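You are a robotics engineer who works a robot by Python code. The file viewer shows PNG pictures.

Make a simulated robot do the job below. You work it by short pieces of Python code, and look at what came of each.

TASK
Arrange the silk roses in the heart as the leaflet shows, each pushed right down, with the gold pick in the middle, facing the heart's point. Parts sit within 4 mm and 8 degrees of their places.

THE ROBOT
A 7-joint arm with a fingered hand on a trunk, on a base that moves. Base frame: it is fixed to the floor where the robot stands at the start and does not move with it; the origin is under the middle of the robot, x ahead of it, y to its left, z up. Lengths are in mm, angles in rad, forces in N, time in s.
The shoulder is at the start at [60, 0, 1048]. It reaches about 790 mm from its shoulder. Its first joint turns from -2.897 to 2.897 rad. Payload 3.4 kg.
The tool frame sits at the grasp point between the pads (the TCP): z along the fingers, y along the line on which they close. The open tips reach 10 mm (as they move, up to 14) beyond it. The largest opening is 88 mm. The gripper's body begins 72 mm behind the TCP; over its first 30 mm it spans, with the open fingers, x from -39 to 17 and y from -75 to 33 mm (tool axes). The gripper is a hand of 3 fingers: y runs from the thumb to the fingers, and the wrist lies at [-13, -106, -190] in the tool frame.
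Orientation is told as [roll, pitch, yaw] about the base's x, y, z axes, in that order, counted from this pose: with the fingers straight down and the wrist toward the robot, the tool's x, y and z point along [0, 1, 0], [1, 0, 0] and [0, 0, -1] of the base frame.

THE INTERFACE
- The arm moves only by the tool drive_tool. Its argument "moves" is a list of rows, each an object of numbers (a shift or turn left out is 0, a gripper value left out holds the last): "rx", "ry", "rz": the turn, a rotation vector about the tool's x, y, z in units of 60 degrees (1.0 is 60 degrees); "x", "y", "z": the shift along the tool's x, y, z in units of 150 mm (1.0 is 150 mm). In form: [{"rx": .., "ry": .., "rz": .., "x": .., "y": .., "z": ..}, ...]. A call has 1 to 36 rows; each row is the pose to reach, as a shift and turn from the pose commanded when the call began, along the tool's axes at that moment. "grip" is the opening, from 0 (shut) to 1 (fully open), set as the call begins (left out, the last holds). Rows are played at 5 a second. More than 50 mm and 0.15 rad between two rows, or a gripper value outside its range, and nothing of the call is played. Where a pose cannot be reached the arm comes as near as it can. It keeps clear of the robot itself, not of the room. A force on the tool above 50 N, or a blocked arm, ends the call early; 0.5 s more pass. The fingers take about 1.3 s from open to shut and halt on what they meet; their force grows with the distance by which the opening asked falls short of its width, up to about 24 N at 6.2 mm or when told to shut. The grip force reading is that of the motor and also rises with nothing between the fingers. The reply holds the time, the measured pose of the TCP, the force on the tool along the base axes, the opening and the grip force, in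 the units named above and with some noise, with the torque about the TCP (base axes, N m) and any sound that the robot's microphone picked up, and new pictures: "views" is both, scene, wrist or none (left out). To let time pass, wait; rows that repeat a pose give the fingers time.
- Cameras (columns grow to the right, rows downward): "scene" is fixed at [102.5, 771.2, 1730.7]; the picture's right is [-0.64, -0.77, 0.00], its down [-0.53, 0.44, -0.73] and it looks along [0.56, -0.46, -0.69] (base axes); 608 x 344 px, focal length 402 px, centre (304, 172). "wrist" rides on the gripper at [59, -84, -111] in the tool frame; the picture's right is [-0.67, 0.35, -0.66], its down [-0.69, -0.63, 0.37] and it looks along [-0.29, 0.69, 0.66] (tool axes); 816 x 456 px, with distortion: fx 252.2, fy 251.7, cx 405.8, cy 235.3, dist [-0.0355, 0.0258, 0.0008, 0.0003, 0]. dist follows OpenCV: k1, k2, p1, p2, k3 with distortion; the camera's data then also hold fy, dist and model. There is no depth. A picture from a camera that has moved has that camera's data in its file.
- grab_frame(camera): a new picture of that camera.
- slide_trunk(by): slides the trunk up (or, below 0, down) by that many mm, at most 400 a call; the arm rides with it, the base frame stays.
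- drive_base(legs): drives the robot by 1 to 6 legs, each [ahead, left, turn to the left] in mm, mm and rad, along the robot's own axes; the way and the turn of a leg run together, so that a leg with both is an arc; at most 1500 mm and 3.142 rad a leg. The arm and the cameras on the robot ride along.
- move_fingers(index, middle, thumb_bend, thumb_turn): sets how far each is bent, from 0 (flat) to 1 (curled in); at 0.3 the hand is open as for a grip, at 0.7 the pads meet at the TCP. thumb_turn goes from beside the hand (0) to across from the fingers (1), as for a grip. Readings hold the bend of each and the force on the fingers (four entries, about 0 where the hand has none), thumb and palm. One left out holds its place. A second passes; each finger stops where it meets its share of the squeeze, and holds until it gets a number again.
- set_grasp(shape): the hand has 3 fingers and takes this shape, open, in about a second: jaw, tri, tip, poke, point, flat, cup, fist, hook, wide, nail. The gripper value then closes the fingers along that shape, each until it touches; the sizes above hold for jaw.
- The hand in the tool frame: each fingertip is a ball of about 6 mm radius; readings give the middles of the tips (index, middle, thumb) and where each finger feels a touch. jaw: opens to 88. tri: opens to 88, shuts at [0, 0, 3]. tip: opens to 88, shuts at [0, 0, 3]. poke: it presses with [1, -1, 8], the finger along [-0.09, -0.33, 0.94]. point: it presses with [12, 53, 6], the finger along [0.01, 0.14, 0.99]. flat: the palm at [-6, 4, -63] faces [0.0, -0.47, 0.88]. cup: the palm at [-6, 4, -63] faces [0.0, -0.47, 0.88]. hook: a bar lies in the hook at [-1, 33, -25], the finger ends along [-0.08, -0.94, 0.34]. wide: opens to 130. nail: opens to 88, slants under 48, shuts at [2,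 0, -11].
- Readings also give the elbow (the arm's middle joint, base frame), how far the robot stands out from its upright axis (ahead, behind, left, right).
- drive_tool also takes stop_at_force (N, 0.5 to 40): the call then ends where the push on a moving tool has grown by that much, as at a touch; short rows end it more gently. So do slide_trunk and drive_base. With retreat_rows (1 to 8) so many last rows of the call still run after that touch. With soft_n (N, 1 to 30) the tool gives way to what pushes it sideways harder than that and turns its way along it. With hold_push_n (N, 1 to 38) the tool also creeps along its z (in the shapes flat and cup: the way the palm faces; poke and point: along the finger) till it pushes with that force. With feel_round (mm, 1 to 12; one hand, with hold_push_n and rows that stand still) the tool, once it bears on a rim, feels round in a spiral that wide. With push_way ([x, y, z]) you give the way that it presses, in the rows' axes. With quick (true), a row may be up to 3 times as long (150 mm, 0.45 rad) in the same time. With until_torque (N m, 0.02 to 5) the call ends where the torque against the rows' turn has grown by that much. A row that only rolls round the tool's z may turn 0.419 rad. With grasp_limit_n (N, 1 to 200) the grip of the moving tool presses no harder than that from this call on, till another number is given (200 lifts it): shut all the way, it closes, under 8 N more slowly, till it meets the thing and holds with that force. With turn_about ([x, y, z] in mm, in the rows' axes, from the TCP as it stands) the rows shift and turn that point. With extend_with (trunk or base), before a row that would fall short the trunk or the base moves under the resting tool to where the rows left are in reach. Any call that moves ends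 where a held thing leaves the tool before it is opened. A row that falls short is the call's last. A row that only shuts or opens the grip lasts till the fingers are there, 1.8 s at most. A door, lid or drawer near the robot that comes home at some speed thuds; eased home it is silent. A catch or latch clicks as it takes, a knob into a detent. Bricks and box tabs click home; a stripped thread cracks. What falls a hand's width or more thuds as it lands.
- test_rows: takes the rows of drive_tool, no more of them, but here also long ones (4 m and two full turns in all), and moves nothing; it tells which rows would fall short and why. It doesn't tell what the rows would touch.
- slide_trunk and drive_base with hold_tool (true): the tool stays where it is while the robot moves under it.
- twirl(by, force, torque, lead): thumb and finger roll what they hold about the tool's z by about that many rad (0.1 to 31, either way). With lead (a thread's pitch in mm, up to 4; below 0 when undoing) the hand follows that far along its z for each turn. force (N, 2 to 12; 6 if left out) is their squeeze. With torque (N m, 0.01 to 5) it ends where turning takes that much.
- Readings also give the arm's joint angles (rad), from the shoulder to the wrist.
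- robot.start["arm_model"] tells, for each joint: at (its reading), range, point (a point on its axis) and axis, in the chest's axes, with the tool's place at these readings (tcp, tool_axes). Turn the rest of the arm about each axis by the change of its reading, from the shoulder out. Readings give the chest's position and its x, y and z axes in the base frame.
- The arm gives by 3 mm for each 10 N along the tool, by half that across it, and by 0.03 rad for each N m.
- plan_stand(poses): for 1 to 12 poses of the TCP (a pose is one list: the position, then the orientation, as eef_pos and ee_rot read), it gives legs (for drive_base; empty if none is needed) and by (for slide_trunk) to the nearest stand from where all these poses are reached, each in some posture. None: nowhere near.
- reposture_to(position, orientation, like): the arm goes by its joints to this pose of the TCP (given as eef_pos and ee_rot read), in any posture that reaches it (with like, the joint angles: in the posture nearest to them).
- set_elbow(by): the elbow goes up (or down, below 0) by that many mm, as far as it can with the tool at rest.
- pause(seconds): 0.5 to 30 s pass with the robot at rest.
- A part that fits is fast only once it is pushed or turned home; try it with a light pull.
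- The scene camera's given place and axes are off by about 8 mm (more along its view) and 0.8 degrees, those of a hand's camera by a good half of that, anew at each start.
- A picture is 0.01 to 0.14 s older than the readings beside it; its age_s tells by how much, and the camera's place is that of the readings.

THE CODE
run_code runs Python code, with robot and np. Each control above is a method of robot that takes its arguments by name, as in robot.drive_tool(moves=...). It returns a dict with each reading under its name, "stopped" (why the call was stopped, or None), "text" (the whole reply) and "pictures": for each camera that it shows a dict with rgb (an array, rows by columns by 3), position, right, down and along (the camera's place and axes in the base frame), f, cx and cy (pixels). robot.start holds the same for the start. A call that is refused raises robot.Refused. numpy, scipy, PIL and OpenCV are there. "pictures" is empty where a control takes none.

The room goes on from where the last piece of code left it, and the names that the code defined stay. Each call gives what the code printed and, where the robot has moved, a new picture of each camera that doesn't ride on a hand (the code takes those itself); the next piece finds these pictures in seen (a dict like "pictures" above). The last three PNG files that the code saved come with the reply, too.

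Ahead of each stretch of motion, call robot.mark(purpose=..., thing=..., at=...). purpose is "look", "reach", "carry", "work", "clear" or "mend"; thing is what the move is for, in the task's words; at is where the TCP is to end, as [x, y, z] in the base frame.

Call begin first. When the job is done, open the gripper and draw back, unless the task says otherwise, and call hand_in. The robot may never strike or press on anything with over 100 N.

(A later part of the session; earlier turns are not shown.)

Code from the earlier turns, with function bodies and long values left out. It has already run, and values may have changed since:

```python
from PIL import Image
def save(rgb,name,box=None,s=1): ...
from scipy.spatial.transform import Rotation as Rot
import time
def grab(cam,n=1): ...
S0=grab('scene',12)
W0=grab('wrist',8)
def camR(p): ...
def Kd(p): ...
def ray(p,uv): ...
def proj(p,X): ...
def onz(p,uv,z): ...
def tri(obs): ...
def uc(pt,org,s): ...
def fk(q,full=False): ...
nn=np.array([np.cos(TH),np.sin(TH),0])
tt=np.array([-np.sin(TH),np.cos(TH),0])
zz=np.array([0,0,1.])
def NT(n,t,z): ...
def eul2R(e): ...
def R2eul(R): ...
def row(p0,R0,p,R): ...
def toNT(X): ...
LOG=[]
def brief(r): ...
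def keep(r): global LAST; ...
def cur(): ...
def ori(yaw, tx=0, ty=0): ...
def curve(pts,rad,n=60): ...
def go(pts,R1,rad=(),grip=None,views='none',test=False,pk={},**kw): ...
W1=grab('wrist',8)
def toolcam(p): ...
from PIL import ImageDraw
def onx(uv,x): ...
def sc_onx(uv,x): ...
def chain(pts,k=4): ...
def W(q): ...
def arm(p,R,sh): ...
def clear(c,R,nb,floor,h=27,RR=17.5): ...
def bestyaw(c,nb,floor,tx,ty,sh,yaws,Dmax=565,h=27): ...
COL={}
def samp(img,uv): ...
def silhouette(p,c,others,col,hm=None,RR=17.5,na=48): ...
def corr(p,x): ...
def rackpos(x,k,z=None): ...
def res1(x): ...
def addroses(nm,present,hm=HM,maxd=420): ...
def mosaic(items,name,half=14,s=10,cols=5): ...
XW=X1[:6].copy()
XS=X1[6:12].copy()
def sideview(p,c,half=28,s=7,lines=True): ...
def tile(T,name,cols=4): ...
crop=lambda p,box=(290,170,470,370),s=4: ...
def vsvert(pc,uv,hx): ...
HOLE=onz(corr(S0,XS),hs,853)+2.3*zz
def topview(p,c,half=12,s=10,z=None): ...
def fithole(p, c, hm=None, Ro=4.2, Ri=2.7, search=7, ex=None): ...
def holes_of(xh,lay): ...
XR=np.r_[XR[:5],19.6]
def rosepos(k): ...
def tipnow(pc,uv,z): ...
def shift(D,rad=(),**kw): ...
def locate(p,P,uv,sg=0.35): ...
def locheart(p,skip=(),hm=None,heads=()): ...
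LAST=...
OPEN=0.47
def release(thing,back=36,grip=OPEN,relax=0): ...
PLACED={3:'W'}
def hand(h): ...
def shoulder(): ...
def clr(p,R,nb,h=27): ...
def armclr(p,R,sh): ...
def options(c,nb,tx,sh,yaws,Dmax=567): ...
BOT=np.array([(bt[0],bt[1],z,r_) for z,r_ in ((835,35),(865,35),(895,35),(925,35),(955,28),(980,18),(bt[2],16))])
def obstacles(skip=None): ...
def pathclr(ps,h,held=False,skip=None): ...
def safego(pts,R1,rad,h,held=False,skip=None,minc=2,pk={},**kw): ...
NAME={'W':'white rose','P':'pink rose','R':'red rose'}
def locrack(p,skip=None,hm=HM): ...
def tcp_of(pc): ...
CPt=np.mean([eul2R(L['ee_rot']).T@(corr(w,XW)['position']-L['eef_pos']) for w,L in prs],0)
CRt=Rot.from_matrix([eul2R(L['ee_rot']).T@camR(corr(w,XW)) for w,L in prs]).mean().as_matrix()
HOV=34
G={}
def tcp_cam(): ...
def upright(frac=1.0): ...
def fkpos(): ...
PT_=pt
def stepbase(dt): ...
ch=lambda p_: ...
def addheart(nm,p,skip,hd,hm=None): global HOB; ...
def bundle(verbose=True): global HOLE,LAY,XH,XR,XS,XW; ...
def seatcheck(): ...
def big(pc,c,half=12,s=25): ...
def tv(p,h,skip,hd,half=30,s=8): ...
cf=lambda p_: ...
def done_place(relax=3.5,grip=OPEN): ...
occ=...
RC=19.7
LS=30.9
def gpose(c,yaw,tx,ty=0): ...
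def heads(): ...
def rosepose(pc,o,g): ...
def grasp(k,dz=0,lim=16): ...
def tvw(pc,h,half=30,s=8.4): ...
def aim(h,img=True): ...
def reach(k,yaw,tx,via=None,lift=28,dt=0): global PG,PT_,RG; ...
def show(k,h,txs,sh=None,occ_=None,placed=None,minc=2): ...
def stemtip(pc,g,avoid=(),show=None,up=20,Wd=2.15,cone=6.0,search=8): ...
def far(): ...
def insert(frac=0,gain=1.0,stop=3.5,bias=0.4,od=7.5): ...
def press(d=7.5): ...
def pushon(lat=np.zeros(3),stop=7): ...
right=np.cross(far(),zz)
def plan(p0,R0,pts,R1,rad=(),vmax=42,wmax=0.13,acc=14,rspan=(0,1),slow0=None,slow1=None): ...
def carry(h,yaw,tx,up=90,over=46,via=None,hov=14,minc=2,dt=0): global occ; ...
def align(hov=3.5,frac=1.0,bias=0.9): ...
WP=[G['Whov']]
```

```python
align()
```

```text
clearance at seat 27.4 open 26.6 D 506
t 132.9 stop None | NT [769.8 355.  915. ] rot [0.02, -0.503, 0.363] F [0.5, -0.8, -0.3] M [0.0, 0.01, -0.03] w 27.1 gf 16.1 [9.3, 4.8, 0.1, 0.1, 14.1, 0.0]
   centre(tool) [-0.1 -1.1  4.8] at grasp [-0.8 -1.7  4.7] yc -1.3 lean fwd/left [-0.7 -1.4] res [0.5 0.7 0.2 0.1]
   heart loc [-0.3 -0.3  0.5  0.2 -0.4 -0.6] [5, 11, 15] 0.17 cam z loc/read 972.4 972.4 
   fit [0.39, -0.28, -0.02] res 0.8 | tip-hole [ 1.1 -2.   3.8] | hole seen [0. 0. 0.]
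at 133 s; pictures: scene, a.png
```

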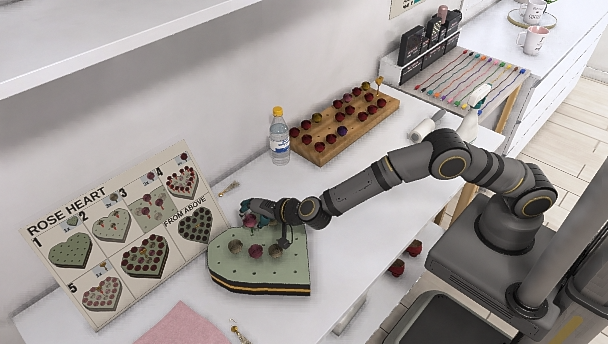

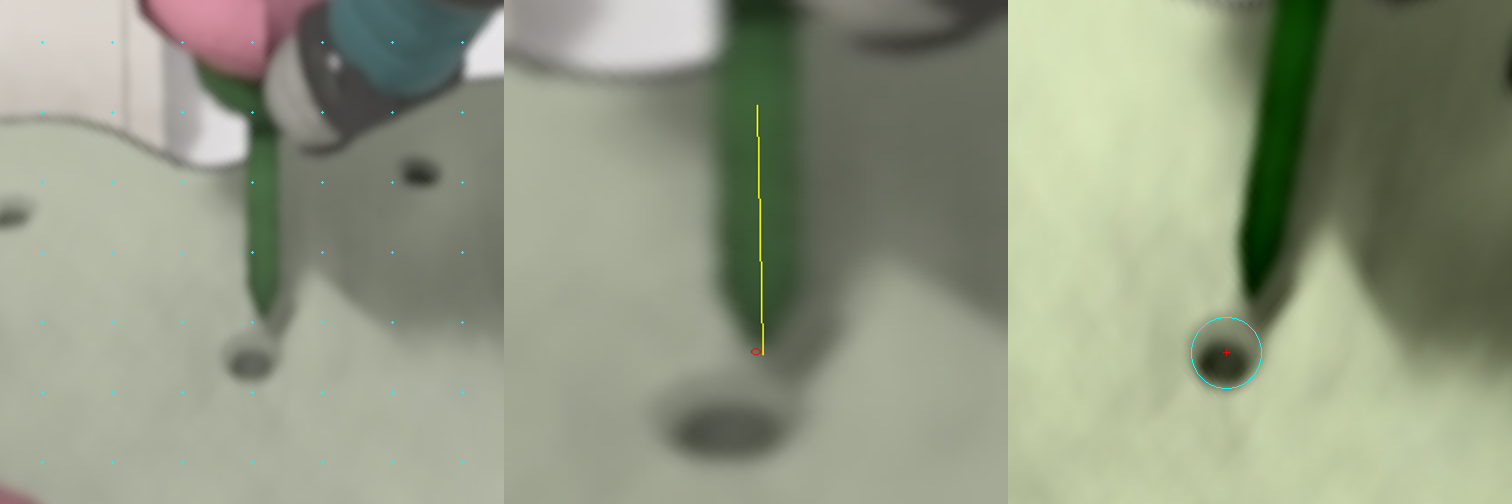

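```python
insert(frac=0.4,gain=0.8,stop=6.5,bias=0.9)
```

```text
t 134.7 stop None | NT [769.6 356.  886.7] rot [0.023, -0.512, 0.358] F [0.0, -0.3, -0.3] M [0.0, -0.01, 0.0] w 26.6 gf 16.0 [10.7, 5.8, 0.0, 0.1, 14.4, 0.0]
   seat: camera vs expected 6.2 (reading 5.8) [ 0.1  0.  -0.4 -0.6 -0.   0.2] 3
   rigid tip-hole [  1.4  -1.  -24. ]
t 135.8 stop None | NT [768.4 357.9 877.1] rot [0.022, -0.517, 0.358] F [-0.6, -2.0, 9.2] M [-0.01, -0.11, -0.01] w 26.1 gf 15.4 [12.8, 8.3, 0.0, 0.1, 14.6, 0.0]
   touch [[4.5, 17.2, 3.5], [-8.5, 16.1, 4.6], [1.3, -17.7, 1.8]]
   seat: camera vs expected -4.2 (reading -4.5) [ 0.1 -0.6  0.1 -0.1 -0.   0.1] 2
at 136 s; pictures: scene, b.png
```

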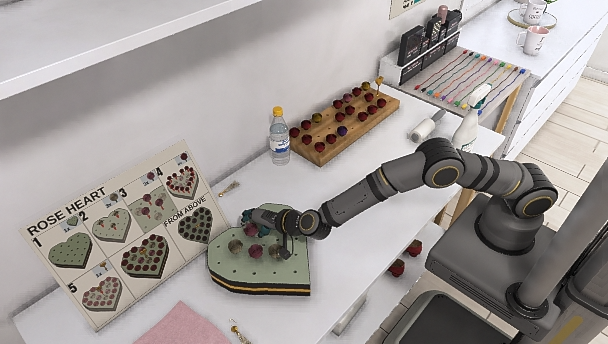

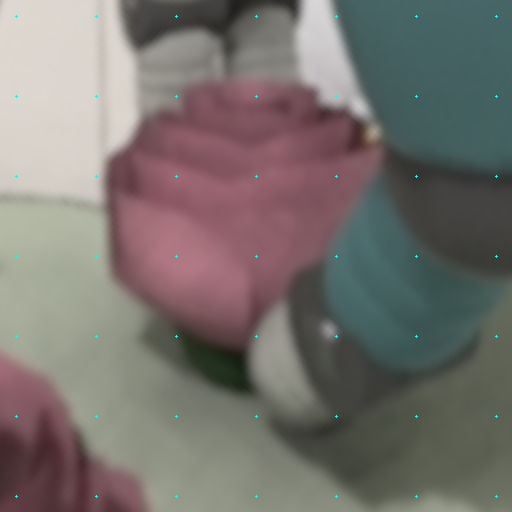

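```python
done_place(relax=4.5,grip=0.43)
import random, itertools
YR=np.arange(-70,71,5); YH=np.arange(-30,121,5); TX=[0,5,10,15,20,24,28,31,34]
def txh(tx): return tx+(4 if tx>=18 else 0)
def pairclr(c,yaw,tx,nb,h=27,ext=()):
    p,R=gpose(c,yaw,tx); H=hand(h); X=np.concatenate([p-b*R[:,2]+H[:,:3]@R.T for b in (0,12,24)]); rr=np.tile(H[:,3],3)
    a=(np.linalg.norm(X[:,None]-nb[None],axis=2)-rr[:,None]-17.5).min(0)
    e=(np.linalg.norm(X[:,None]-ext[None,:,:3],axis=2)-rr[:,None]-ext[:,3]).min() if len(ext) else 99
    return a,e
KEYS=sorted(occ); NB=np.array([rosepos(j) for j in KEYS]); HB=HOLE+RC*zz
EXT=np.r_[BOT,[(*(rackpos(XR,(1,7))+zz*70),22),(*(rackpos(XR,(1,7))+zz*40),6)]]
REDS=[k for k in KEYS if COL[k]=='R']; RH=[0,1,2,4,5,8,9,14,15,16,17,18,19]
CRk={};CE={};CH={}
for k in REDS+[(2,5)]:
    o=[[pairclr(rosepos(k),y,tx,NB,27,EXT) for y in YR] for tx in TX]
    CRk[k]=np.array([[a for a,e in r_] for r_ in o]); CE[k]=np.array([[e for a,e in r_] for r_ in o])
for h in RH+[7]: CH[h]=np.array([[pairclr(HB[h],y,txh(tx),HB,25.5)[0] for y in YH] for tx in TX])
def reachpen(c,yaws,txs,ts,rack):
    sh=NT(266,ts,1047); P=np.zeros((len(txs),len(yaws)))
    for i,tx in enumerate(txs):
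        for j,y in enumerate(yaws):
            p,R=gpose(c,y,tx); D,q6,e,w=arm(p,R,sh); D=max(D,arm(p+50*zz,R,sh)[0])
            if D>(567 if rack else 560): P[i,j]=99; continue
            P[i,j]=max(0,D-(550 if rack else 535))*0.06+max(0,0.25-q6)*(3 if rack else 6)+max(0,q6-0.9)*2
            if rack: P[i,j]+=max(0,45-armclr(p,R,sh))*0.3
    return P
STS=[-240,-225,-210,-195,-80,-60,-40,-20,0,20]
t0=time.time()
PRk={(k,ts):reachpen(rosepos(k),YR,TX,ts,True) for k in CRk for ts in STS}
PH={(h,ts):reachpen(HB[h],YH,[txh(t) for t in TX],ts,False) for h in CH for ts in STS}
print(time.time()-t0)
for ts in STS[:4]: print(ts,[(k,round(PRk[k,ts].min(),1)) for k in ((2,5),(2,6),(2,4),(1,6))],[(h,round(PH[h,ts].min(),1)) for h in (7,0,1,2,4,8,14,18,19)])
```

```text
t 137.5 stop None | NT [752.6 351.4 908.1] rot [0.023, -0.509, 0.36] F [-0.6, 0.1, 0.0] M [0.02, 0.0, 0.03] w 37.8 gf 0.1 [0.0, 0.1, 0.1, 0.1, 0.0, 0.0]
   after [ 0.   0.1  0.2  0.  -0.1 -0.5] 4 0.09
9.958359956741333
-240 [((2, 5), np.float64(0.5)), ((2, 6), np.float64(9.6)), ((2, 4), np.float64(0.0)), ((1, 6), np.float64(0.0))] [(7, np.float64(0.0)), (0, np.float64(0.4)), (1, np.float64(0.0)), (2, np.float64(99.0)), (4, np.float64(0.0)), (8, np.float64(0.0)), (14, np.float64(0.0)), (18, np.float64(0.3)), (19, np.float64(0.0))]
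-225 [((2, 5), np.float64(0.3)), ((2, 6), np.float64(10.8)), ((2, 4), np.float64(0.0)), ((1, 6), np.float64(0.0))] [(7, np.float64(0.0)), (0, np.float64(0.0)), (1, np.float64(0.0)), (2, np.float64(99.0)), (4, np.float64(0.0)), (8, np.float64(0.0)), (14, np.float64(0.0)), (18, np.float64(0.0)), (19, np.float64(0.0))]
-210 [((2, 5), np.float64(0.4)), ((2, 6), np.float64(99.0)), ((2, 4), np.float64(0.0)), ((1, 6), np.float64(0.0))] [(7, np.float64(0.0)), (0, np.float64(0.0)), (1, np.float64(0.0)), (2, np.float64(1.4)), (4, np.float64(0.0)), (8, np.float64(0.0)), (14, np.float64(0.0)), (18, np.float64(0.0)), (19, np.float64(0.0))]
-195 [((2, 5), np.float64(0.7)), ((2, 6), np.float64(99.0)), ((2, 4), np.float64(0.0)), ((1, 6), np.float64(0.0))] [(7, np.float64(0.0)), (0, np.float64(0.0)), (1, np.float64(0.0)), (2, np.float64(0.7)), (4, np.float64(0.0)), (8, np.float64(0.0)), (14, np.float64(0.0)), (18, np.float64(0.0)), (19, np.float64(0.0))]
at 138 s; pictures: scene, b.png
```

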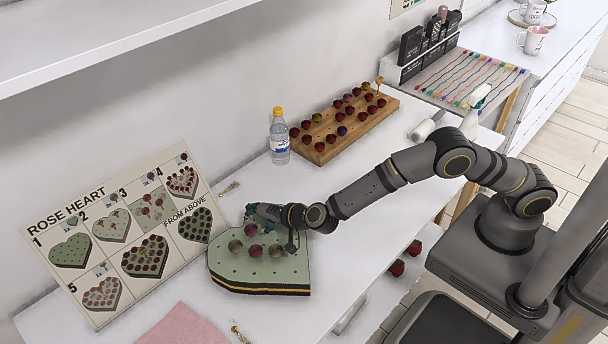

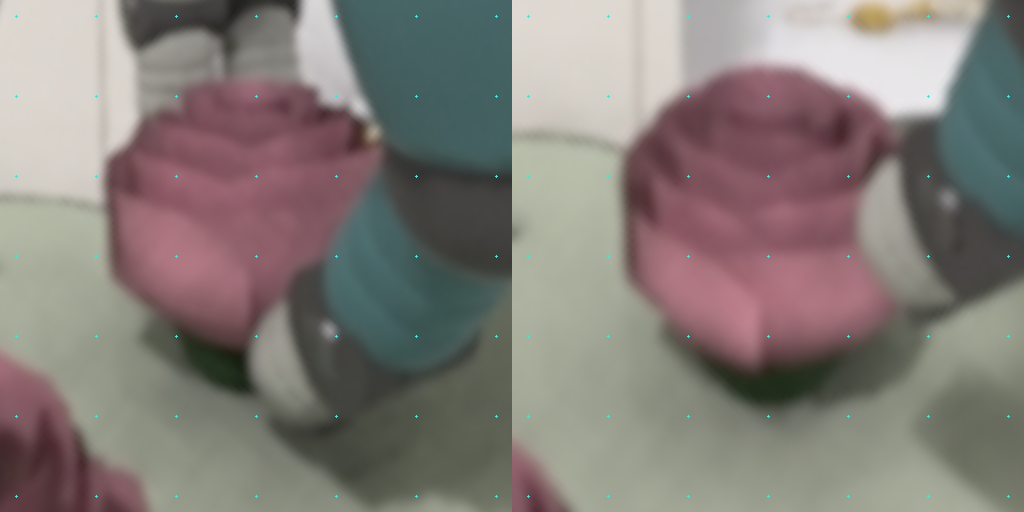

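```python
Sq=grab('scene',6); sc=corr(Sq,XS)
def armpts(L):
    p,R,pts,axs=fk(L['joint angles'],True); Rc=np.array(L['chest axes']).T
    return pts@Rc.T+L['chest position'],axs@Rc.T
pts,axs=armpts(LAST); print(pts[3],LAST['elbow'])
box=(320,110,560,260); s=6
im=Image.fromarray((255*(Sq['rgb']/255)**0.6).astype(np.uint8)).crop(box).resize((240*s,150*s),Image.BICUBIC); d=ImageDraw.Draw(im)
def dot(X,col):
    u=(proj(sc,[X])[0]+0.5-box[:2])*s; d.ellipse([u[0]-2,u[1]-2,u[0]+2,u[1]+2],fill=col)
for j in (1,3,5):
    for a in (-60,-50,-40,0,40,50,60): dot(pts[j]+axs[j]*a,'red' if a else 'cyan')
for j,k in ((1,3),(3,5)):
    for f_ in (0.35,0.5,0.65):
        c=pts[j]+(pts[k]-pts[j])*f_; v=np.cross(pts[k]-pts[j],c-sc['position']); v/=np.linalg.norm(v)
        for a in (-50,-40,40,50): dot(c+v*a,'lime')
im.save('a.png')
```

```text
[ 396.7  135.  1186.3] [396.3, 134.6, 1184.9]
at 138 s; pictures: a.png
```

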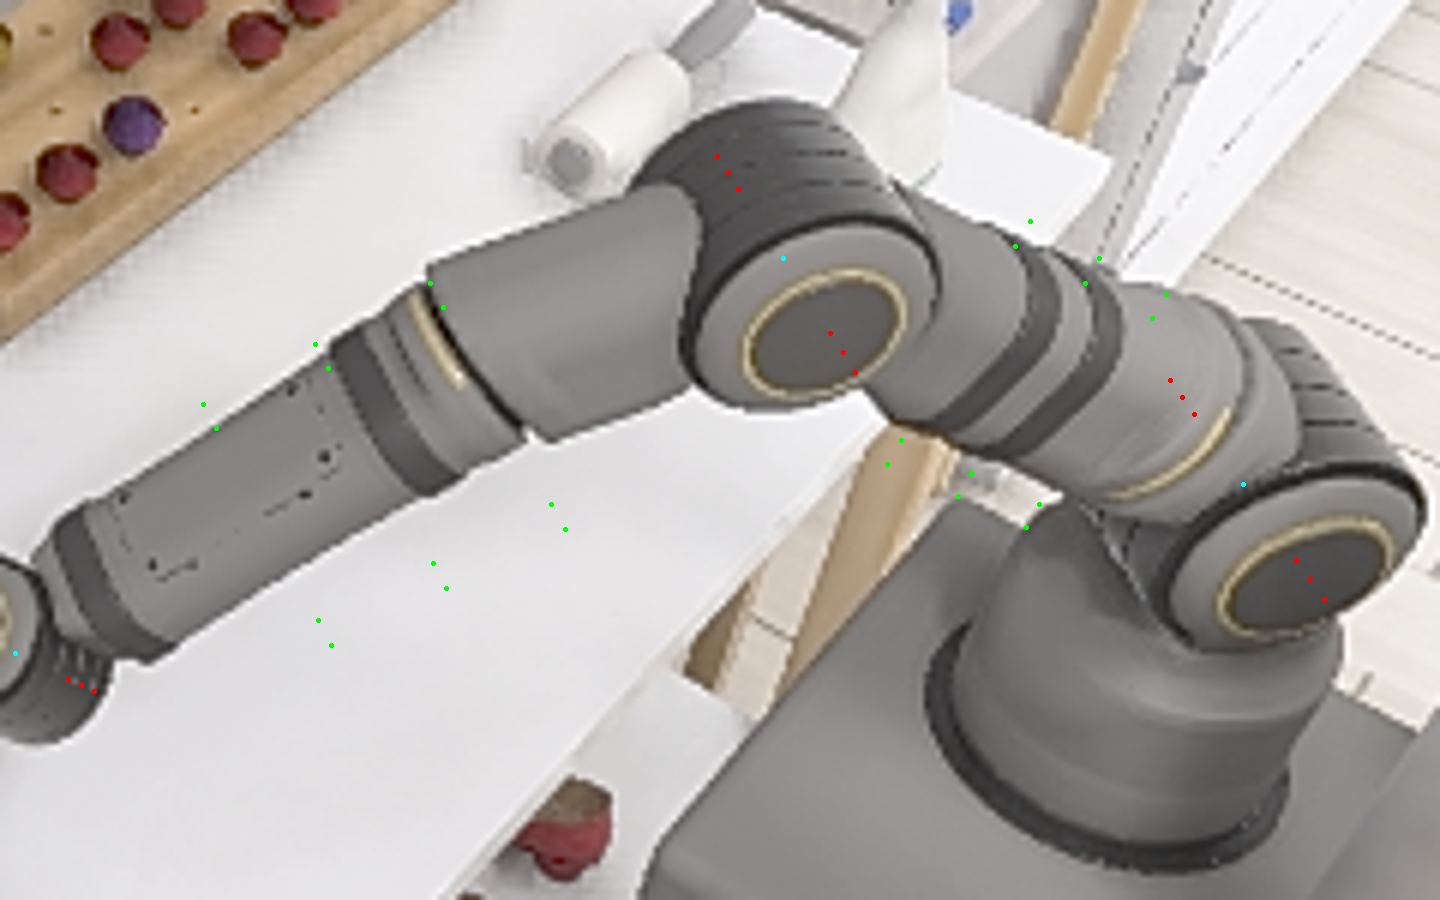

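```python
s0=corr(S0,XS); w0=corr(W0,XW); w1=corr(W1,XW)
for a,b in (((640,322),(645,245)),((660,230),(820,160)),((566,683),(200,522))):
    X,e=tri([(s0,uc(a,(400,70),9)),(w0,uc(b,(320,150),6))]); print(toNT(X),round(e[0],1))
print('nozzle',toNT(onz(s0,[uc((808,130),(400,70),9)],1057)))
X,e=tri([(s0,uc((590,400),(320,150),4.5)),(w0,uc((765,742),(0,60),2.6))]); print('shelf corner',toNT(X),e)
zs=X[2]; print(toNT(onz(w0,[uc(q,(0,60),2.6) for q in [(0,385),(420,572),(765,742)]],zs)),toNT(onz(s0,[uc(q,(320,150),4.5) for q in [(205,870),(360,685),(527,497)]],zs)))
for z in (100,150,200,250,300): print('base W0',z,onz(w0,[uc(q,(0,60),2.6) for q in [(0,790),(210,860)]],z)[:,0]+0.5)
save(255*(Sq['rgb']/255)**0.6,'a.png',(340,230,500,344),8)
print(toNT(LAST['chest position']))
```

```text
[ 535.5 -359.3 1023.2] 1.7
[ 541.6 -366.5 1057.2] 0.9
[ 516.4 -345.9  884. ] 0.5
nozzle [[ 532.2 -460.2 1057. ]]
shelf corner [ 484.5 -532.8  231.3] [np.float64(0.8092173383141869), np.float64(0.8092173383141634)]
[[ 485.5  191.4  231.3]
 [ 481.7 -110.9  231.3]
 [ 485.3 -532.8  231.3]] [[ 482.   125.7  231.3]
 [ 480.3 -103.7  231.3]
 [ 471.5 -383.9  231.3]]
base W0 100 [248.  248.4]
base W0 150 [251.5 251.9]
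base W0 200 [255.1 255.5]
base W0 250 [258.7 259. ]
base W0 300 [262.2 262.6]
[ 204.5  -84.  1046.7]
at 138 s; pictures: a.png
```

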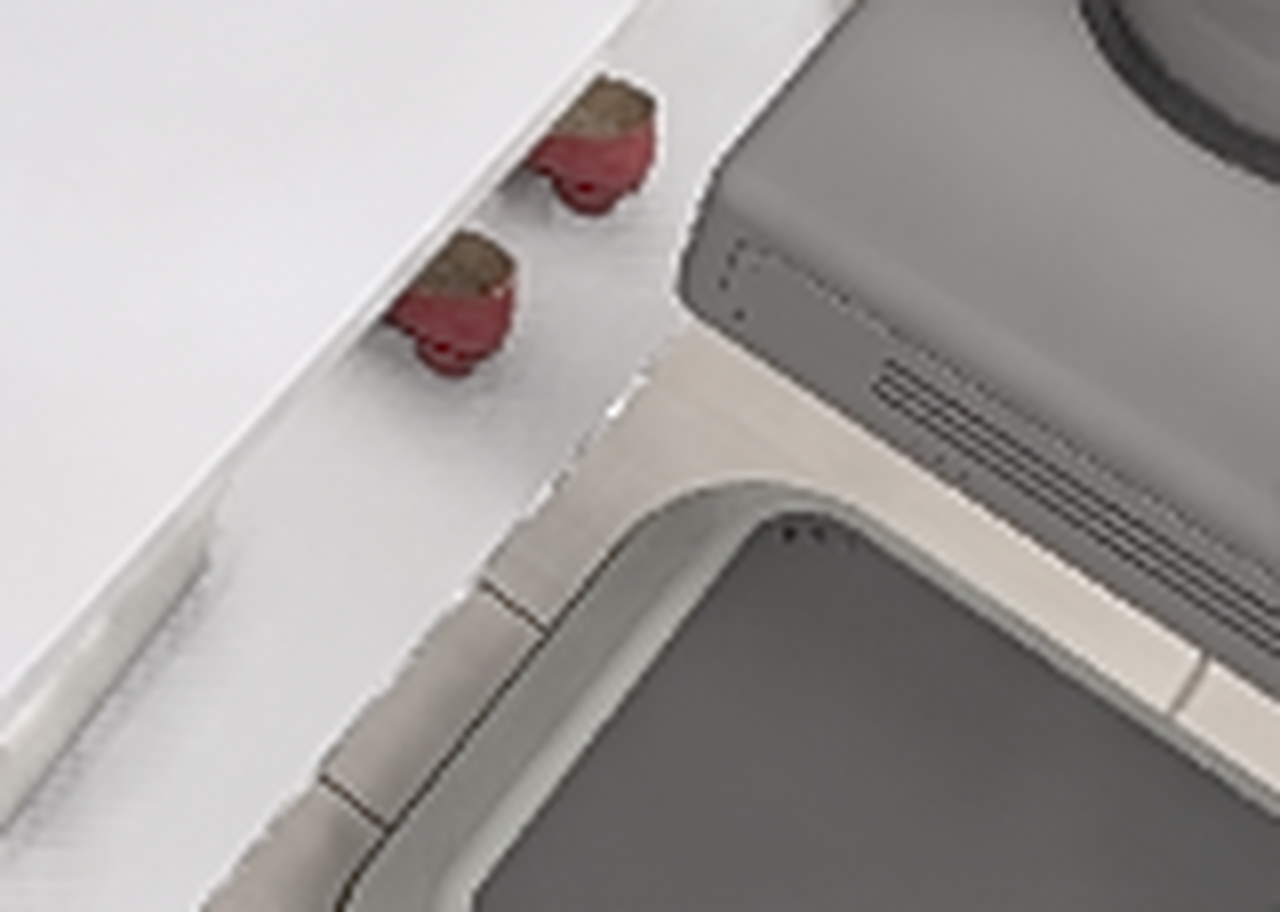

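```python
print('shelf',toNT(onz(sc,[uc(q,(340,230),8) for q in [(320,775),(480,582),(650,372)]],231)))
for z in (60,100,150,200,231,260,300): print('base',z,toNT(onz(sc,[uc(q,(340,230),8) for q in [(385,828),(545,630)]],z))[:,0]-204.8, 'inner',toNT(onz(sc,[uc(q,(340,230),8) for q in [(490,870),(740,545)]],z))[:,0]-204.8)
```

```text
shelf [[ 479.6   36.2  231. ]
 [ 479.1 -101.9  231. ]
 [ 480.1 -266.2  231. ]]
base 60 [264.6 263.8] inner [211.3 210.9]
base 100 [258.1 257.3] inner [206.1 205.6]
base 150 [250.  249.2] inner [199.5 199.1]
base 200 [241.9 241.1] inner [193.  192.6]
base 231 [236.8 236.1] inner [188.9 188.5]
base 260 [232.1 231.4] inner [185.1 184.8]
base 300 [225.6 224.9] inner [179.9 179.5]
at 138 s; pictures: none, as the robot has not moved
```

```python
NB_=218.0
SPRAY=np.r_[chain([(*NT(539,-374,1040),19),(*NT(533,-450,1042),19)],5),chain([(*NT(538,-400,1010),18),(*NT(538,-395,940),32),(*NT(538,-390,860),48)],4),[(*NT(537,-366,1027),10)]]
def armclr(p,R,sh):
    D,q6,e,w=arm(p,R,sh)
    if e is None: return -99
    A=np.r_[np.linspace(sh,e,10),np.linspace(e,w,12)]
    return (np.linalg.norm(A[:,None]-SPRAY[None,:,:3],axis=2)-SPRAY[:,3]-46).min()
def reachpen(c,yaws,txs,ts,rack):
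    sh=NT(NB_+60.5,ts,1047); P=np.zeros((len(txs),len(yaws)))
    for i,tx in enumerate(txs):
        for j,y in enumerate(yaws):
            p,R=gpose(c,y,tx); D,q6,e,w=arm(p,R,sh); D=max(D,arm(p+50*zz,R,sh)[0])
            if D>(567 if rack else 558): P[i,j]=99; continue
            P[i,j]=max(0,D-(550 if rack else 530))*0.06+max(0,0.25-q6)*(3 if rack else 6)+max(0,q6-0.9)*2
            if rack: P[i,j]+=max(0,42-armclr(p,R,sh))*0.3
    return P
STS=[-215,-200,-185,-170,-80,-60,-40,-20,0,20]
PRk={(k,ts):reachpen(rosepos(k),YR,TX,ts,True) for k in CRk for ts in STS}
PH={(h,ts):reachpen(HB[h],YH,[txh(t) for t in TX],ts,False) for h in CH for ts in STS}
for ts in STS[:4]: print(ts,[(k,round(float(PRk[k,ts].min()),1)) for k in ((2,5),(2,6),(2,4),(1,6))],[(h,round(float(PH[h,ts].min()),1)) for h in (7,0,1,2,4,8,14,18,19)])
TXP=np.array([0.3,0.15,0,0,0.2,0.5,0.9,1.3,1.8])
KI={k:i for i,k in enumerate(KEYS)}
from functools import lru_cache
cpen=lambda c: np.maximum(0,6-c)**2*0.12
@lru_cache(None)
def rackcost(k,ts,rem):
    m=[KI[j] for j in rem if j!=k]; c=np.minimum(CRk[k][:,:,m].min(2),CE[k]-4); return PRk[k,ts]+cpen(c),c
@lru_cache(None)
def holecost(h,ts,pl):
    c=CH[h][:,:,list(pl)].min(2); return PH[h,ts]+cpen(c),c
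DY=np.abs(YH[None,:]-YR[:,None]); DYP=np.maximum(0,DY-50)*0.012
@lru_cache(None)
def stepcost(k,h,ts,rem,pl):
    a,ca=rackcost(k,ts,rem); b,cb=holecost(h,ts,pl)
    tot=a[:,:,None]+b[:,None,:]+DYP[None]+TXP[:,None,None]; i,j,l=np.unravel_index(np.argmin(tot),tot.shape)
    return float(tot[i,j,l]),TX[i],int(YR[j]),int(YH[l]),round(float(ca[i,j]),1),round(float(cb[i,l]),1)
def evalplan(ks,hs_,nR,tR,tL,verb=False,start=None):
    rem=frozenset(KEYS); pl=frozenset(PLACED); tot=0; out=[]
    for i,(k,h) in enumerate([((2,5),7)]+list(zip(ks,hs_))):
        ts=tR if i<=nR else tL; s=stepcost(k,h,ts,rem,pl); tot+=s[0]; out.append((k,h,ts)+s[1:]+(round(s[0],1),)); rem=rem-{k}; pl=pl|{h}
    return (tot,out) if verb else tot
def anneal(seed,N=14000):
    rnd=random.Random(seed); ks=[(1,6),(2,6),(1,4),(2,4),(0,6),(0,5),(0,4),(1,3),(0,0),(0,1),(1,0),(2,0),(2,1)]; hs_=[0,1,4,8,2,5,9,15,16,17,18,14,19]; st=[ks,hs_,4,-200,-40]; c=evalplan(*st); best=(c,st)
    for it in range(N):
        T=3*(0.03/3)**(it/N); ks,hs_,nR,tR,tL=list(st[0]),list(st[1]),*st[2:]; u=rnd.random(); i,j=rnd.sample(range(13),2)
        if u<.3: ks[i],ks[j]=ks[j],ks[i]
        elif u<.6: hs_[i],hs_[j]=hs_[j],hs_[i]
        elif u<.8: ks.insert(j,ks.pop(i)); hs_.insert(j,hs_.pop(i)); nR+=(j<nR)-(i<nR) if rnd.random()<.5 else 0
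        elif u<.88: nR=min(12,max(1,nR+rnd.choice((-1,1))))
        elif u<.94: tR=rnd.choice(STS[:4])
        else: tL=rnd.choice(STS[4:])
        n=[ks,hs_,nR,tR,tL]; c2=evalplan(*n)
        if c2<c or rnd.random()<np.exp((c-c2)/T): st,c=n,c2
        if c<best[0]: best=(c,st)
    return best
t0=time.time(); B=[]
for sd in range(3):
    B.append(anneal(sd)); print(round(B[-1][0],1),round(time.time()-t0))
    if time.time()-t0>50: break
best=min(B,key=lambda b:b[0])
for o in evalplan(*best[1],verb=True)[1]: print(o)
```

```text
-215 [((2, 5), 0.0), ((2, 6), 0.7), ((2, 4), 0.0), ((1, 6), 0.0)] [(7, 0.0), (0, 0.0), (1, 0.0), (2, 1.3), (4, 0.0), (8, 0.0), (14, 0.0), (18, 0.0), (19, 0.0)]
-200 [((2, 5), 0.0), ((2, 6), 0.7), ((2, 4), 0.0), ((1, 6), 0.0)] [(7, 0.0), (0, 0.0), (1, 0.0), (2, 0.7), (4, 0.0), (8, 0.0), (14, 0.0), (18, 0.0), (19, 0.0)]
-185 [((2, 5), 0.0), ((2, 6), 1.1), ((2, 4), 0.0), ((1, 6), 0.0)] [(7, 0.0), (0, 0.0), (1, 0.0), (2, 0.1), (4, 0.0), (8, 0.0), (14, 0.0), (18, 0.0), (19, 0.0)]
-170 [((2, 5), 0.2), ((2, 6), 99.0), ((2, 4), 0.0), ((1, 6), 0.0)] [(7, 0.0), (0, 0.0), (1, 0.0), (2, 0.0), (4, 0.0), (8, 0.0), (14, 0.0), (18, 0.0), (19, 0.0)]
6.6 4
6.6 7
6.6 11
((2, 5), 7, -215, 28, -25, 20, 20.7, 17.3, 1.3)
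((1, 6), 1, -215, 15, -35, 15, 6.9, 28.4, 0.0)
((1, 4), 4, -215, 10, -20, 30, 7.5, 6.1, 0.0)
((2, 6), 14, -215, 31, -30, 20, 23.7, 12.3, 2.2)
((2, 4), 19, -215, 24, -20, 20, 25.4, 18.8, 0.9)
((0, 6), 8, -215, 15, -40, 10, 20.9, 6.8, 0.0)
((2, 1), 9, 0, 31, 0, 65, 19.6, 7.3, 1.5)
((0, 1), 2, 0, 10, -60, -10, 9.2, 8.2, 0.0)
((1, 0), 5, 0, 15, -45, 5, 17.1, 7.9, 0.0)
((0, 4), 0, 0, 10, -50, 0, 12.0, 6.3, 0.0)
((2, 0), 15, 0, 24, -15, 15, 23.1, 12.6, 0.7)
((0, 5), 17, 0, 15, -45, 0, 72.5, 8.4, 0.0)
((1, 3), 18, 0, 15, -30, -5, 25.9, 6.3, 0.0)
((0, 0), 16, 0, 10, 20, 70, 61.0, 6.5, 0.0)
at 138 s; pictures: none, as the robot has not moved
```

```python
PLAN=[o[:6] for o in evalplan(*best[1],verb=True)[1]]
def basedelta(ts):
    ch=np.array(LAST['chest position']); return (NB_-ch@nn)*nn+(ts-ch@tt)*tt
def stepbase(ts):
    d=basedelta(ts); ax=np.array(LAST['chest axes'])
    r=keep(robot.drive_base(legs=[[float(d@ax[0]),float(d@ax[1]),0.0]])); print('   base',toNT(r['chest position']),round(np.arctan2(r['chest axes'][0][1],r['chest axes'][0][0]),4)); assert r['stopped'] is None; return r
def reach(k,yaw,tx,via=None,lift=36,ts=None,minc=2):
    global PG,RG,PT_
    PG,RG=gpose(rosepos(k),yaw,tx); ph=PG-HOV*RG[:,2]; p,R=cur()
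    robot.mark(purpose='reach',thing=NAME[COL[k]],at=PG.tolist())
    a=p+zz*lift-R[:,2]*10+(ph-p)*[.06,.06,0]; b=ph-RG[:,2]*22+zz*8
    pts=[a]+([via] if via is not None else []); rad=[(30,90)]+([120] if via is not None else [])
    if ts is None:
        r=safego(pts+[b+(p-ph)*[.05,.05,0],ph],RG,rad+[(90,30)],27,pk=dict(rspan=(0.04,0.92)),grip=OPEN,minc=minc)
    else:
        b=b+zz*10; safego(pts+[b-basedelta(ts)],RG,rad,27,pk=dict(rspan=(0.04,0.97)),grip=OPEN); stepbase(ts)
        safego([ph],RG,[],27,pk=dict(vmax=20,acc=8))
    Wq=grab('wrist',3); pc,x,e,n=locrack(Wq); pt,Rt=tcp_of(pc)
    print('   loc',x,round(e,2),n,'tcp err cam',toNT(pt-ph),'read',toNT(cur()[0]-ph),'fk',toNT(fkpos()-ph),'rot',1000*Rot.from_matrix(RG.T@Rt).as_rotvec(),'elbow',toNT(LAST['elbow']),'spray',round(sprayclr()))
    PT_=pt; G['Whov']=Wq
    assert np.linalg.norm(pt-ph)<8 and n>=3
def sprayclr():
    pts,axs=armpts(LAST); A=np.r_[np.linspace(pts[1],pts[3],10),np.linspace(pts[3],pts[5],12)]
    return (np.linalg.norm(A[:,None]-SPRAY[None,:,:3],axis=2)-SPRAY[:,3]-46).min()
reach((2,5),-25,28,via=NT(810,50,965),ts=-215)
save(G['Whov']['rgb'],'a.png',None,1.3)
```

```text
rows 18 clear ((19.8, 0.0), 210, 528)
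t 141.5 stop None | NT [ 959.9 -204.1  928.8] rot [-0.001, -0.486, -0.308] F [0.0, 0.2, -0.2] M [-0.01, 0.0, -0.02] w 41.0 gf 0.0 [0.0, 0.0, 0.1, 0.0, 0.0, 0.0]
   q [-0.04, 1.0, -0.26, 1.07, 1.72, -0.2, -1.38]
t 143.1 stop None | NT [ 973.9 -336.2  930.9] rot [-0.001, -0.487, -0.308] F [0.2, -0.2, -0.6] M [-0.02, 0.05, -0.01] w 41.0 gf 0.1 [0.0, 0.1, 0.0, 0.0, 0.0, 0.0]
   base [ 219.  -215.  1045.8] 0.1246
rows 5 clear ((20.6, 5.0), 84, 538)
t 144.4 stop None | NT [ 984.5 -338.1  892.5] rot [-0.001, -0.486, -0.308] F [-1.0, -0.5, 0.2] M [0.0, 0.0, -0.01] w 41.0 gf 0.1 [0.1, 0.1, 0.1, 0.1, 0.0, 0.0]
   q [-0.04, 1.14, -0.29, 0.95, 1.67, -0.19, -1.28]
   loc [-0.4 -0.4  0.3  0.2  0.5  0.2] 1.06 9 tcp err cam [ 0.6  2.7 -1.1] read [0.4 1.4 0.3] fk [ 1.   3.1 -1.4] rot [ 3.1  1.7 -3.1] elbow [ 527.5 -217.6 1124.4] spray 102
at 144 s; pictures: scene, a.png
```

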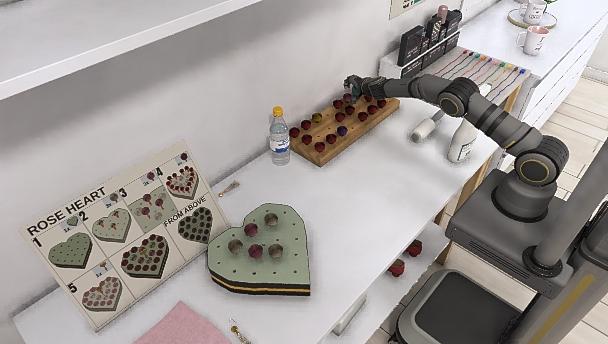

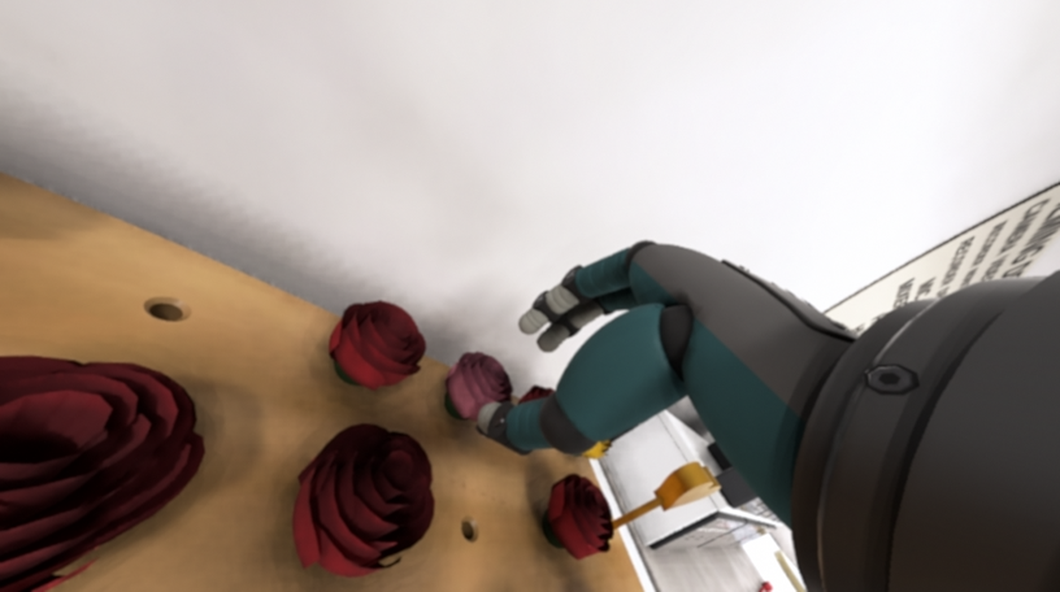

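```python
WP.append(G['Whov'])
grasp((2,5))
carry(7,20,32,via=NT(800,-20,980))
```

```text
t 145.8 stop None | NT [ 997.8 -347.9  862. ] rot [-0.001, -0.486, -0.308] F [0.2, 0.8, 0.0] M [-0.04, 0.01, 0.02] w 41.0 gf 0.0 [0.0, 0.0, 0.0, 0.0, 0.1, 0.0]
t 147.0 stop None | NT [ 998.1 -347.9  862.3] rot [-0.001, -0.487, -0.308] F [1.2, -0.4, -0.1] M [-0.01, -0.06, -0.02] w 28.2 gf 12.2 [8.3, 2.5, 0.0, 0.0, 10.1, 0.0]
   tips [[5.0, 20.2, 3.8], [-9.2, 19.4, 2.7], [-0.5, -21.4, 2.1]]
   loc [-0.6 -0.8 -1.1  0.8 -0.2 -0.1] 1.41 3 c0 [0.2 0.5 6.6] cam z loc/read 920.9 921.0 920.5 920.7
rows 26 clear ((23.0, 0.0), 67, 556)
t 152.7 stop None | NT [700.3 320.5 925.9] rot [0.004, -0.56, 0.471] F [1.1, 1.0, -0.5] M [0.02, -0.01, -0.02] w 25.9 gf 16.1 [10.2, 3.9, 0.1, 0.0, 14.1, 0.1]
   q [-1.0, 1.0, 0.12, 1.12, 1.4, -0.72, -1.16]
   centre(tool) [-0.  -0.7  6.6] at grasp [0.2 0.5 6.6] yc -0.7 lean fwd/left [ 0.2 -1.5] res [0.1 0.2 0.  0. ]
   heart loc [ 0.9 -0.2  0.6  0.1 -1.3 -1. ] [1, 4, 5, 7, 8, 14, 15, 16, 17] 0.15 cam z loc/read 974.3 975.1 
   fit [3.2, -3.0, -0.02] res 1.0 | tip-hole [-1.2 -1.5 12.6] | hole seen [0.  0.1 0. ]
at 153 s; pictures: scene, a.png
```

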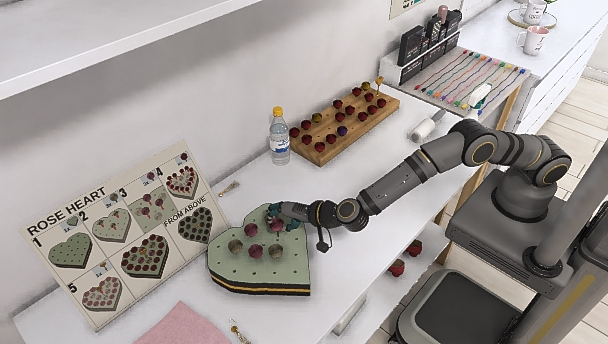

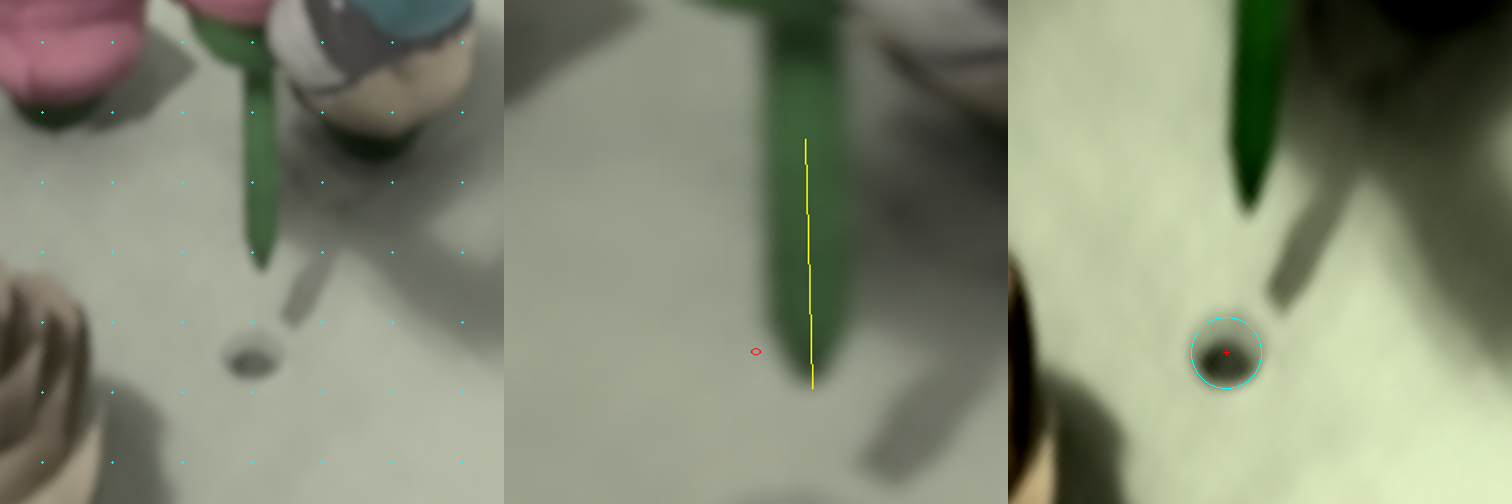

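```python
def place(frac=0.8):
    align(frac=frac)
    e=(G['T']-HOLE[G['h']]-0.9*far())[:2]; lean=np.degrees(np.arccos(G['a'][2]))
    assert np.linalg.norm(e)<2.6 and lean<3.5,'check'
    insert(frac=0.3,gain=0.8,stop=6.5,bias=0.9)
place()
```

```text
clearance at seat 17.7 open 17.1 D 525
t 153.9 stop None | NT [703.4 321.  916.8] rot [0.013, -0.557, 0.469] F [-0.4, -0.7, -0.6] M [-0.01, 0.01, -0.03] w 25.6 gf 15.7 [9.8, 5.0, 0.0, 0.0, 14.9, 0.1]
   centre(tool) [-0.2 -1.   6.6] at grasp [0.2 0.5 6.6] yc -1.0 lean fwd/left [ 0.3 -2.7] res [-0.  -0.1 -0.  -0. ]
   heart loc [ 0.6 -2.   0.8 -1.  -0.3 -1.5] [1, 4, 8, 14, 15, 16, 17, 18] 0.25 cam z loc/read 967.1 966.9 
   fit [1.18, 0.2, -0.03] res 0.8 | tip-hole [ 1.4 -1.5  4.5] | hole seen [-0.6 -0.1  0. ]
t 155.7 stop stopped in row 6: the force on the tool changed by as much as was asked; the commanded pose now lies on the row's line, as far along as the tool got | NT [703.2 321.3 906.9] rot [0.03, -0.557, 0.456] F [0.1, 0.1, -0.3] M [-0.03, -0.02, 0.02] w 26.0 gf 16.0 [10.2, 5.0, 0.0, 0.0, 15.0, 0.1]
   seat: camera vs expected 25.3 (reading 25.2) [ 0.7 -0.5  1.1  0.5 -0.7 -2.7] 8
   rigid tip-hole [ 0.9 -0.2 -5.7]
Traceback (most recent call last):
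  File "code83", line 7, in <module>
    place()
    ~~~~~^^
  File "code83", line 6, in place
    insert(frac=0.3,gain=0.8,stop=6.5,bias=0.9)
    ~~~~~~^^^^^^^^^^^^^^^^^^^^^^^^^^^^^^^^^^^^^
  File "code70", line 16, in insert
    assert r['stopped'] is None and dz<10,'caught'
           ^^^^^^^^^^^^^^^^^^^^^^^^^^^^^^
AssertionError: caught
at 156 s; pictures: scene, a.png, b.png
```

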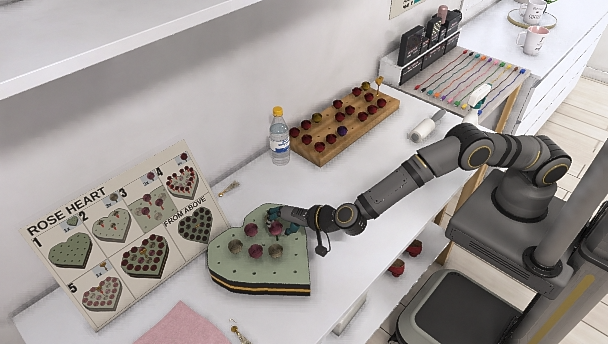

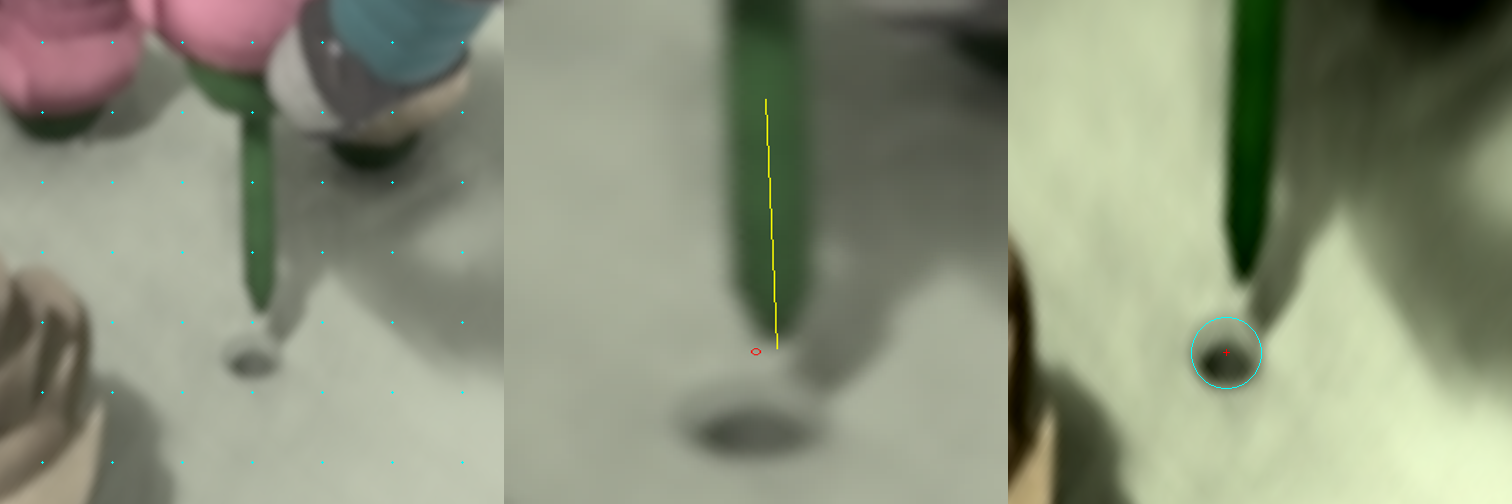

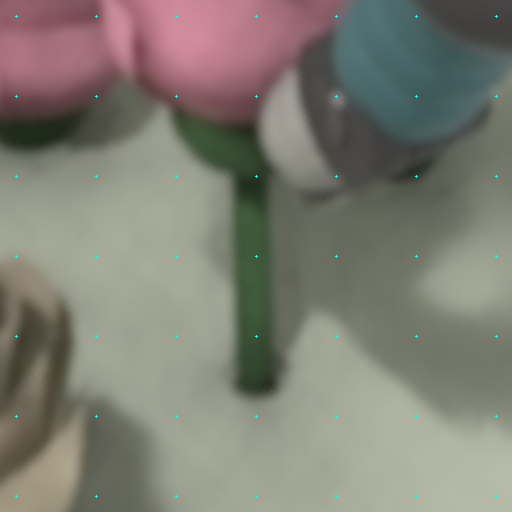

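```python
Wj=grab('wrist',10); pcj,ids,uv,x,e=locheart(Wj,set(PLACED)|{7},heads=heads()+[HOLE[7]+45*zz]); print(ids,x,e,toNT(pcj['position']))
tile([big(G['pch'],HOLE[7]+3*zz,12,21),big(pcj,HOLE[7]+3*zz,12,21),tvw(pcj,7)],'a.png')
cf=lambda p_: p_['position']+camR(p_)@(G['tipc']+G['ac']*28)
tile([sideview(G['pch'],cf(G['pch']),40,8),sideview(pcj,cf(pcj),40,8)],'b.png')
print([L['fingertips'] for L in LOG[-4:]])
```

```text
[1, 4, 8, 14, 15, 16, 17, 18] [ 0.7 -0.5  1.1  0.4 -0.7 -2.8] 0.1792415268599854 [563.  331.8 957.9]
[[[5.0, 20.2, 3.8], [-9.2, 19.4, 2.7], [-0.5, -21.4, 2.1]], [[5.3, 18.7, 3.0], [-8.6, 17.5, 3.2], [-0.5, -21.4, 2.1]], [[4.1, 17.9, 2.7], [-8.6, 17.5, 3.2], [-0.4, -22.5, 1.5]], [[4.1, 20.3, 3.8], [-8.6, 19.1, 3.5], [-0.7, -19.8, 2.1]]]
at 156 s; pictures: a.png, b.png
```

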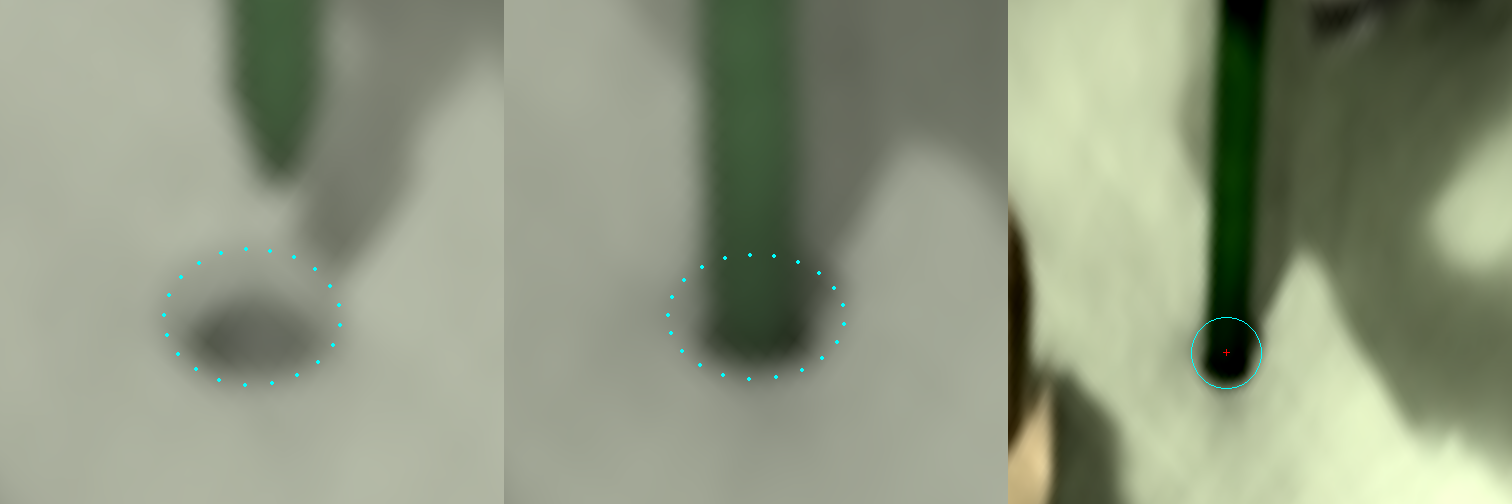

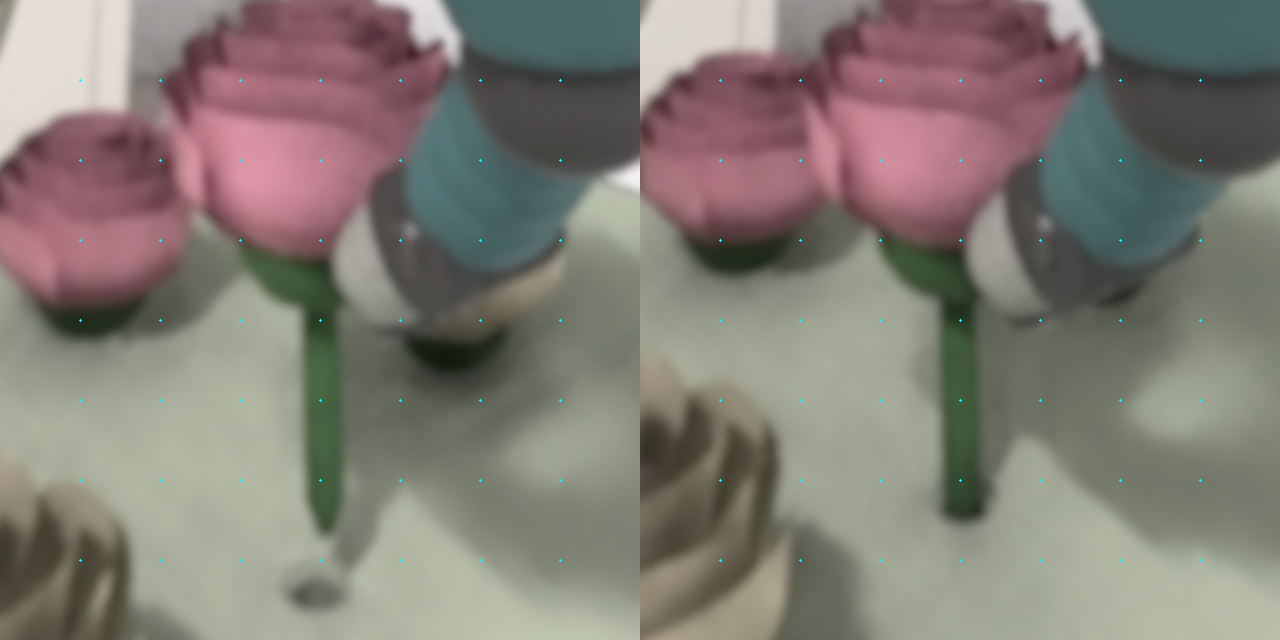

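```python
pushon(1.3*far(),stop=6.5)
```

```text
t 157.4 stop None | NT [705.4 321.5 887.2] rot [0.03, -0.557, 0.456] F [1.3, -0.4, -0.2] M [-0.01, -0.06, 0.02] w 24.9 gf 15.7 [9.9, 5.5, 0.0, 0.0, 14.6, 0.0]
   seat: camera vs expected 6.8 (reading 5.5) [ 0.8 -0.8  1.8 -0.8 -0.5 -0.3] 7
   rigid tip-hole [  2.2  -0.3 -23.9]
t 158.6 stop None | NT [704.6 322.3 878.7] rot [0.032, -0.563, 0.457] F [0.2, -0.6, 8.9] M [0.02, -0.14, 0.01] w 25.0 gf 16.1 [12.1, 7.7, 0.0, 0.1, 13.9, 0.1]
   touch [[3.9, 16.6, 4.5], [-7.3, 16.6, 5.2], [-0.7, -17.1, 1.4]]
   seat: camera vs expected -3.3 (reading -3.7) [ 0.3 -0.9  0.8 -0.8 -0.7  0.2] 6
at 159 s; pictures: scene, b.png
```

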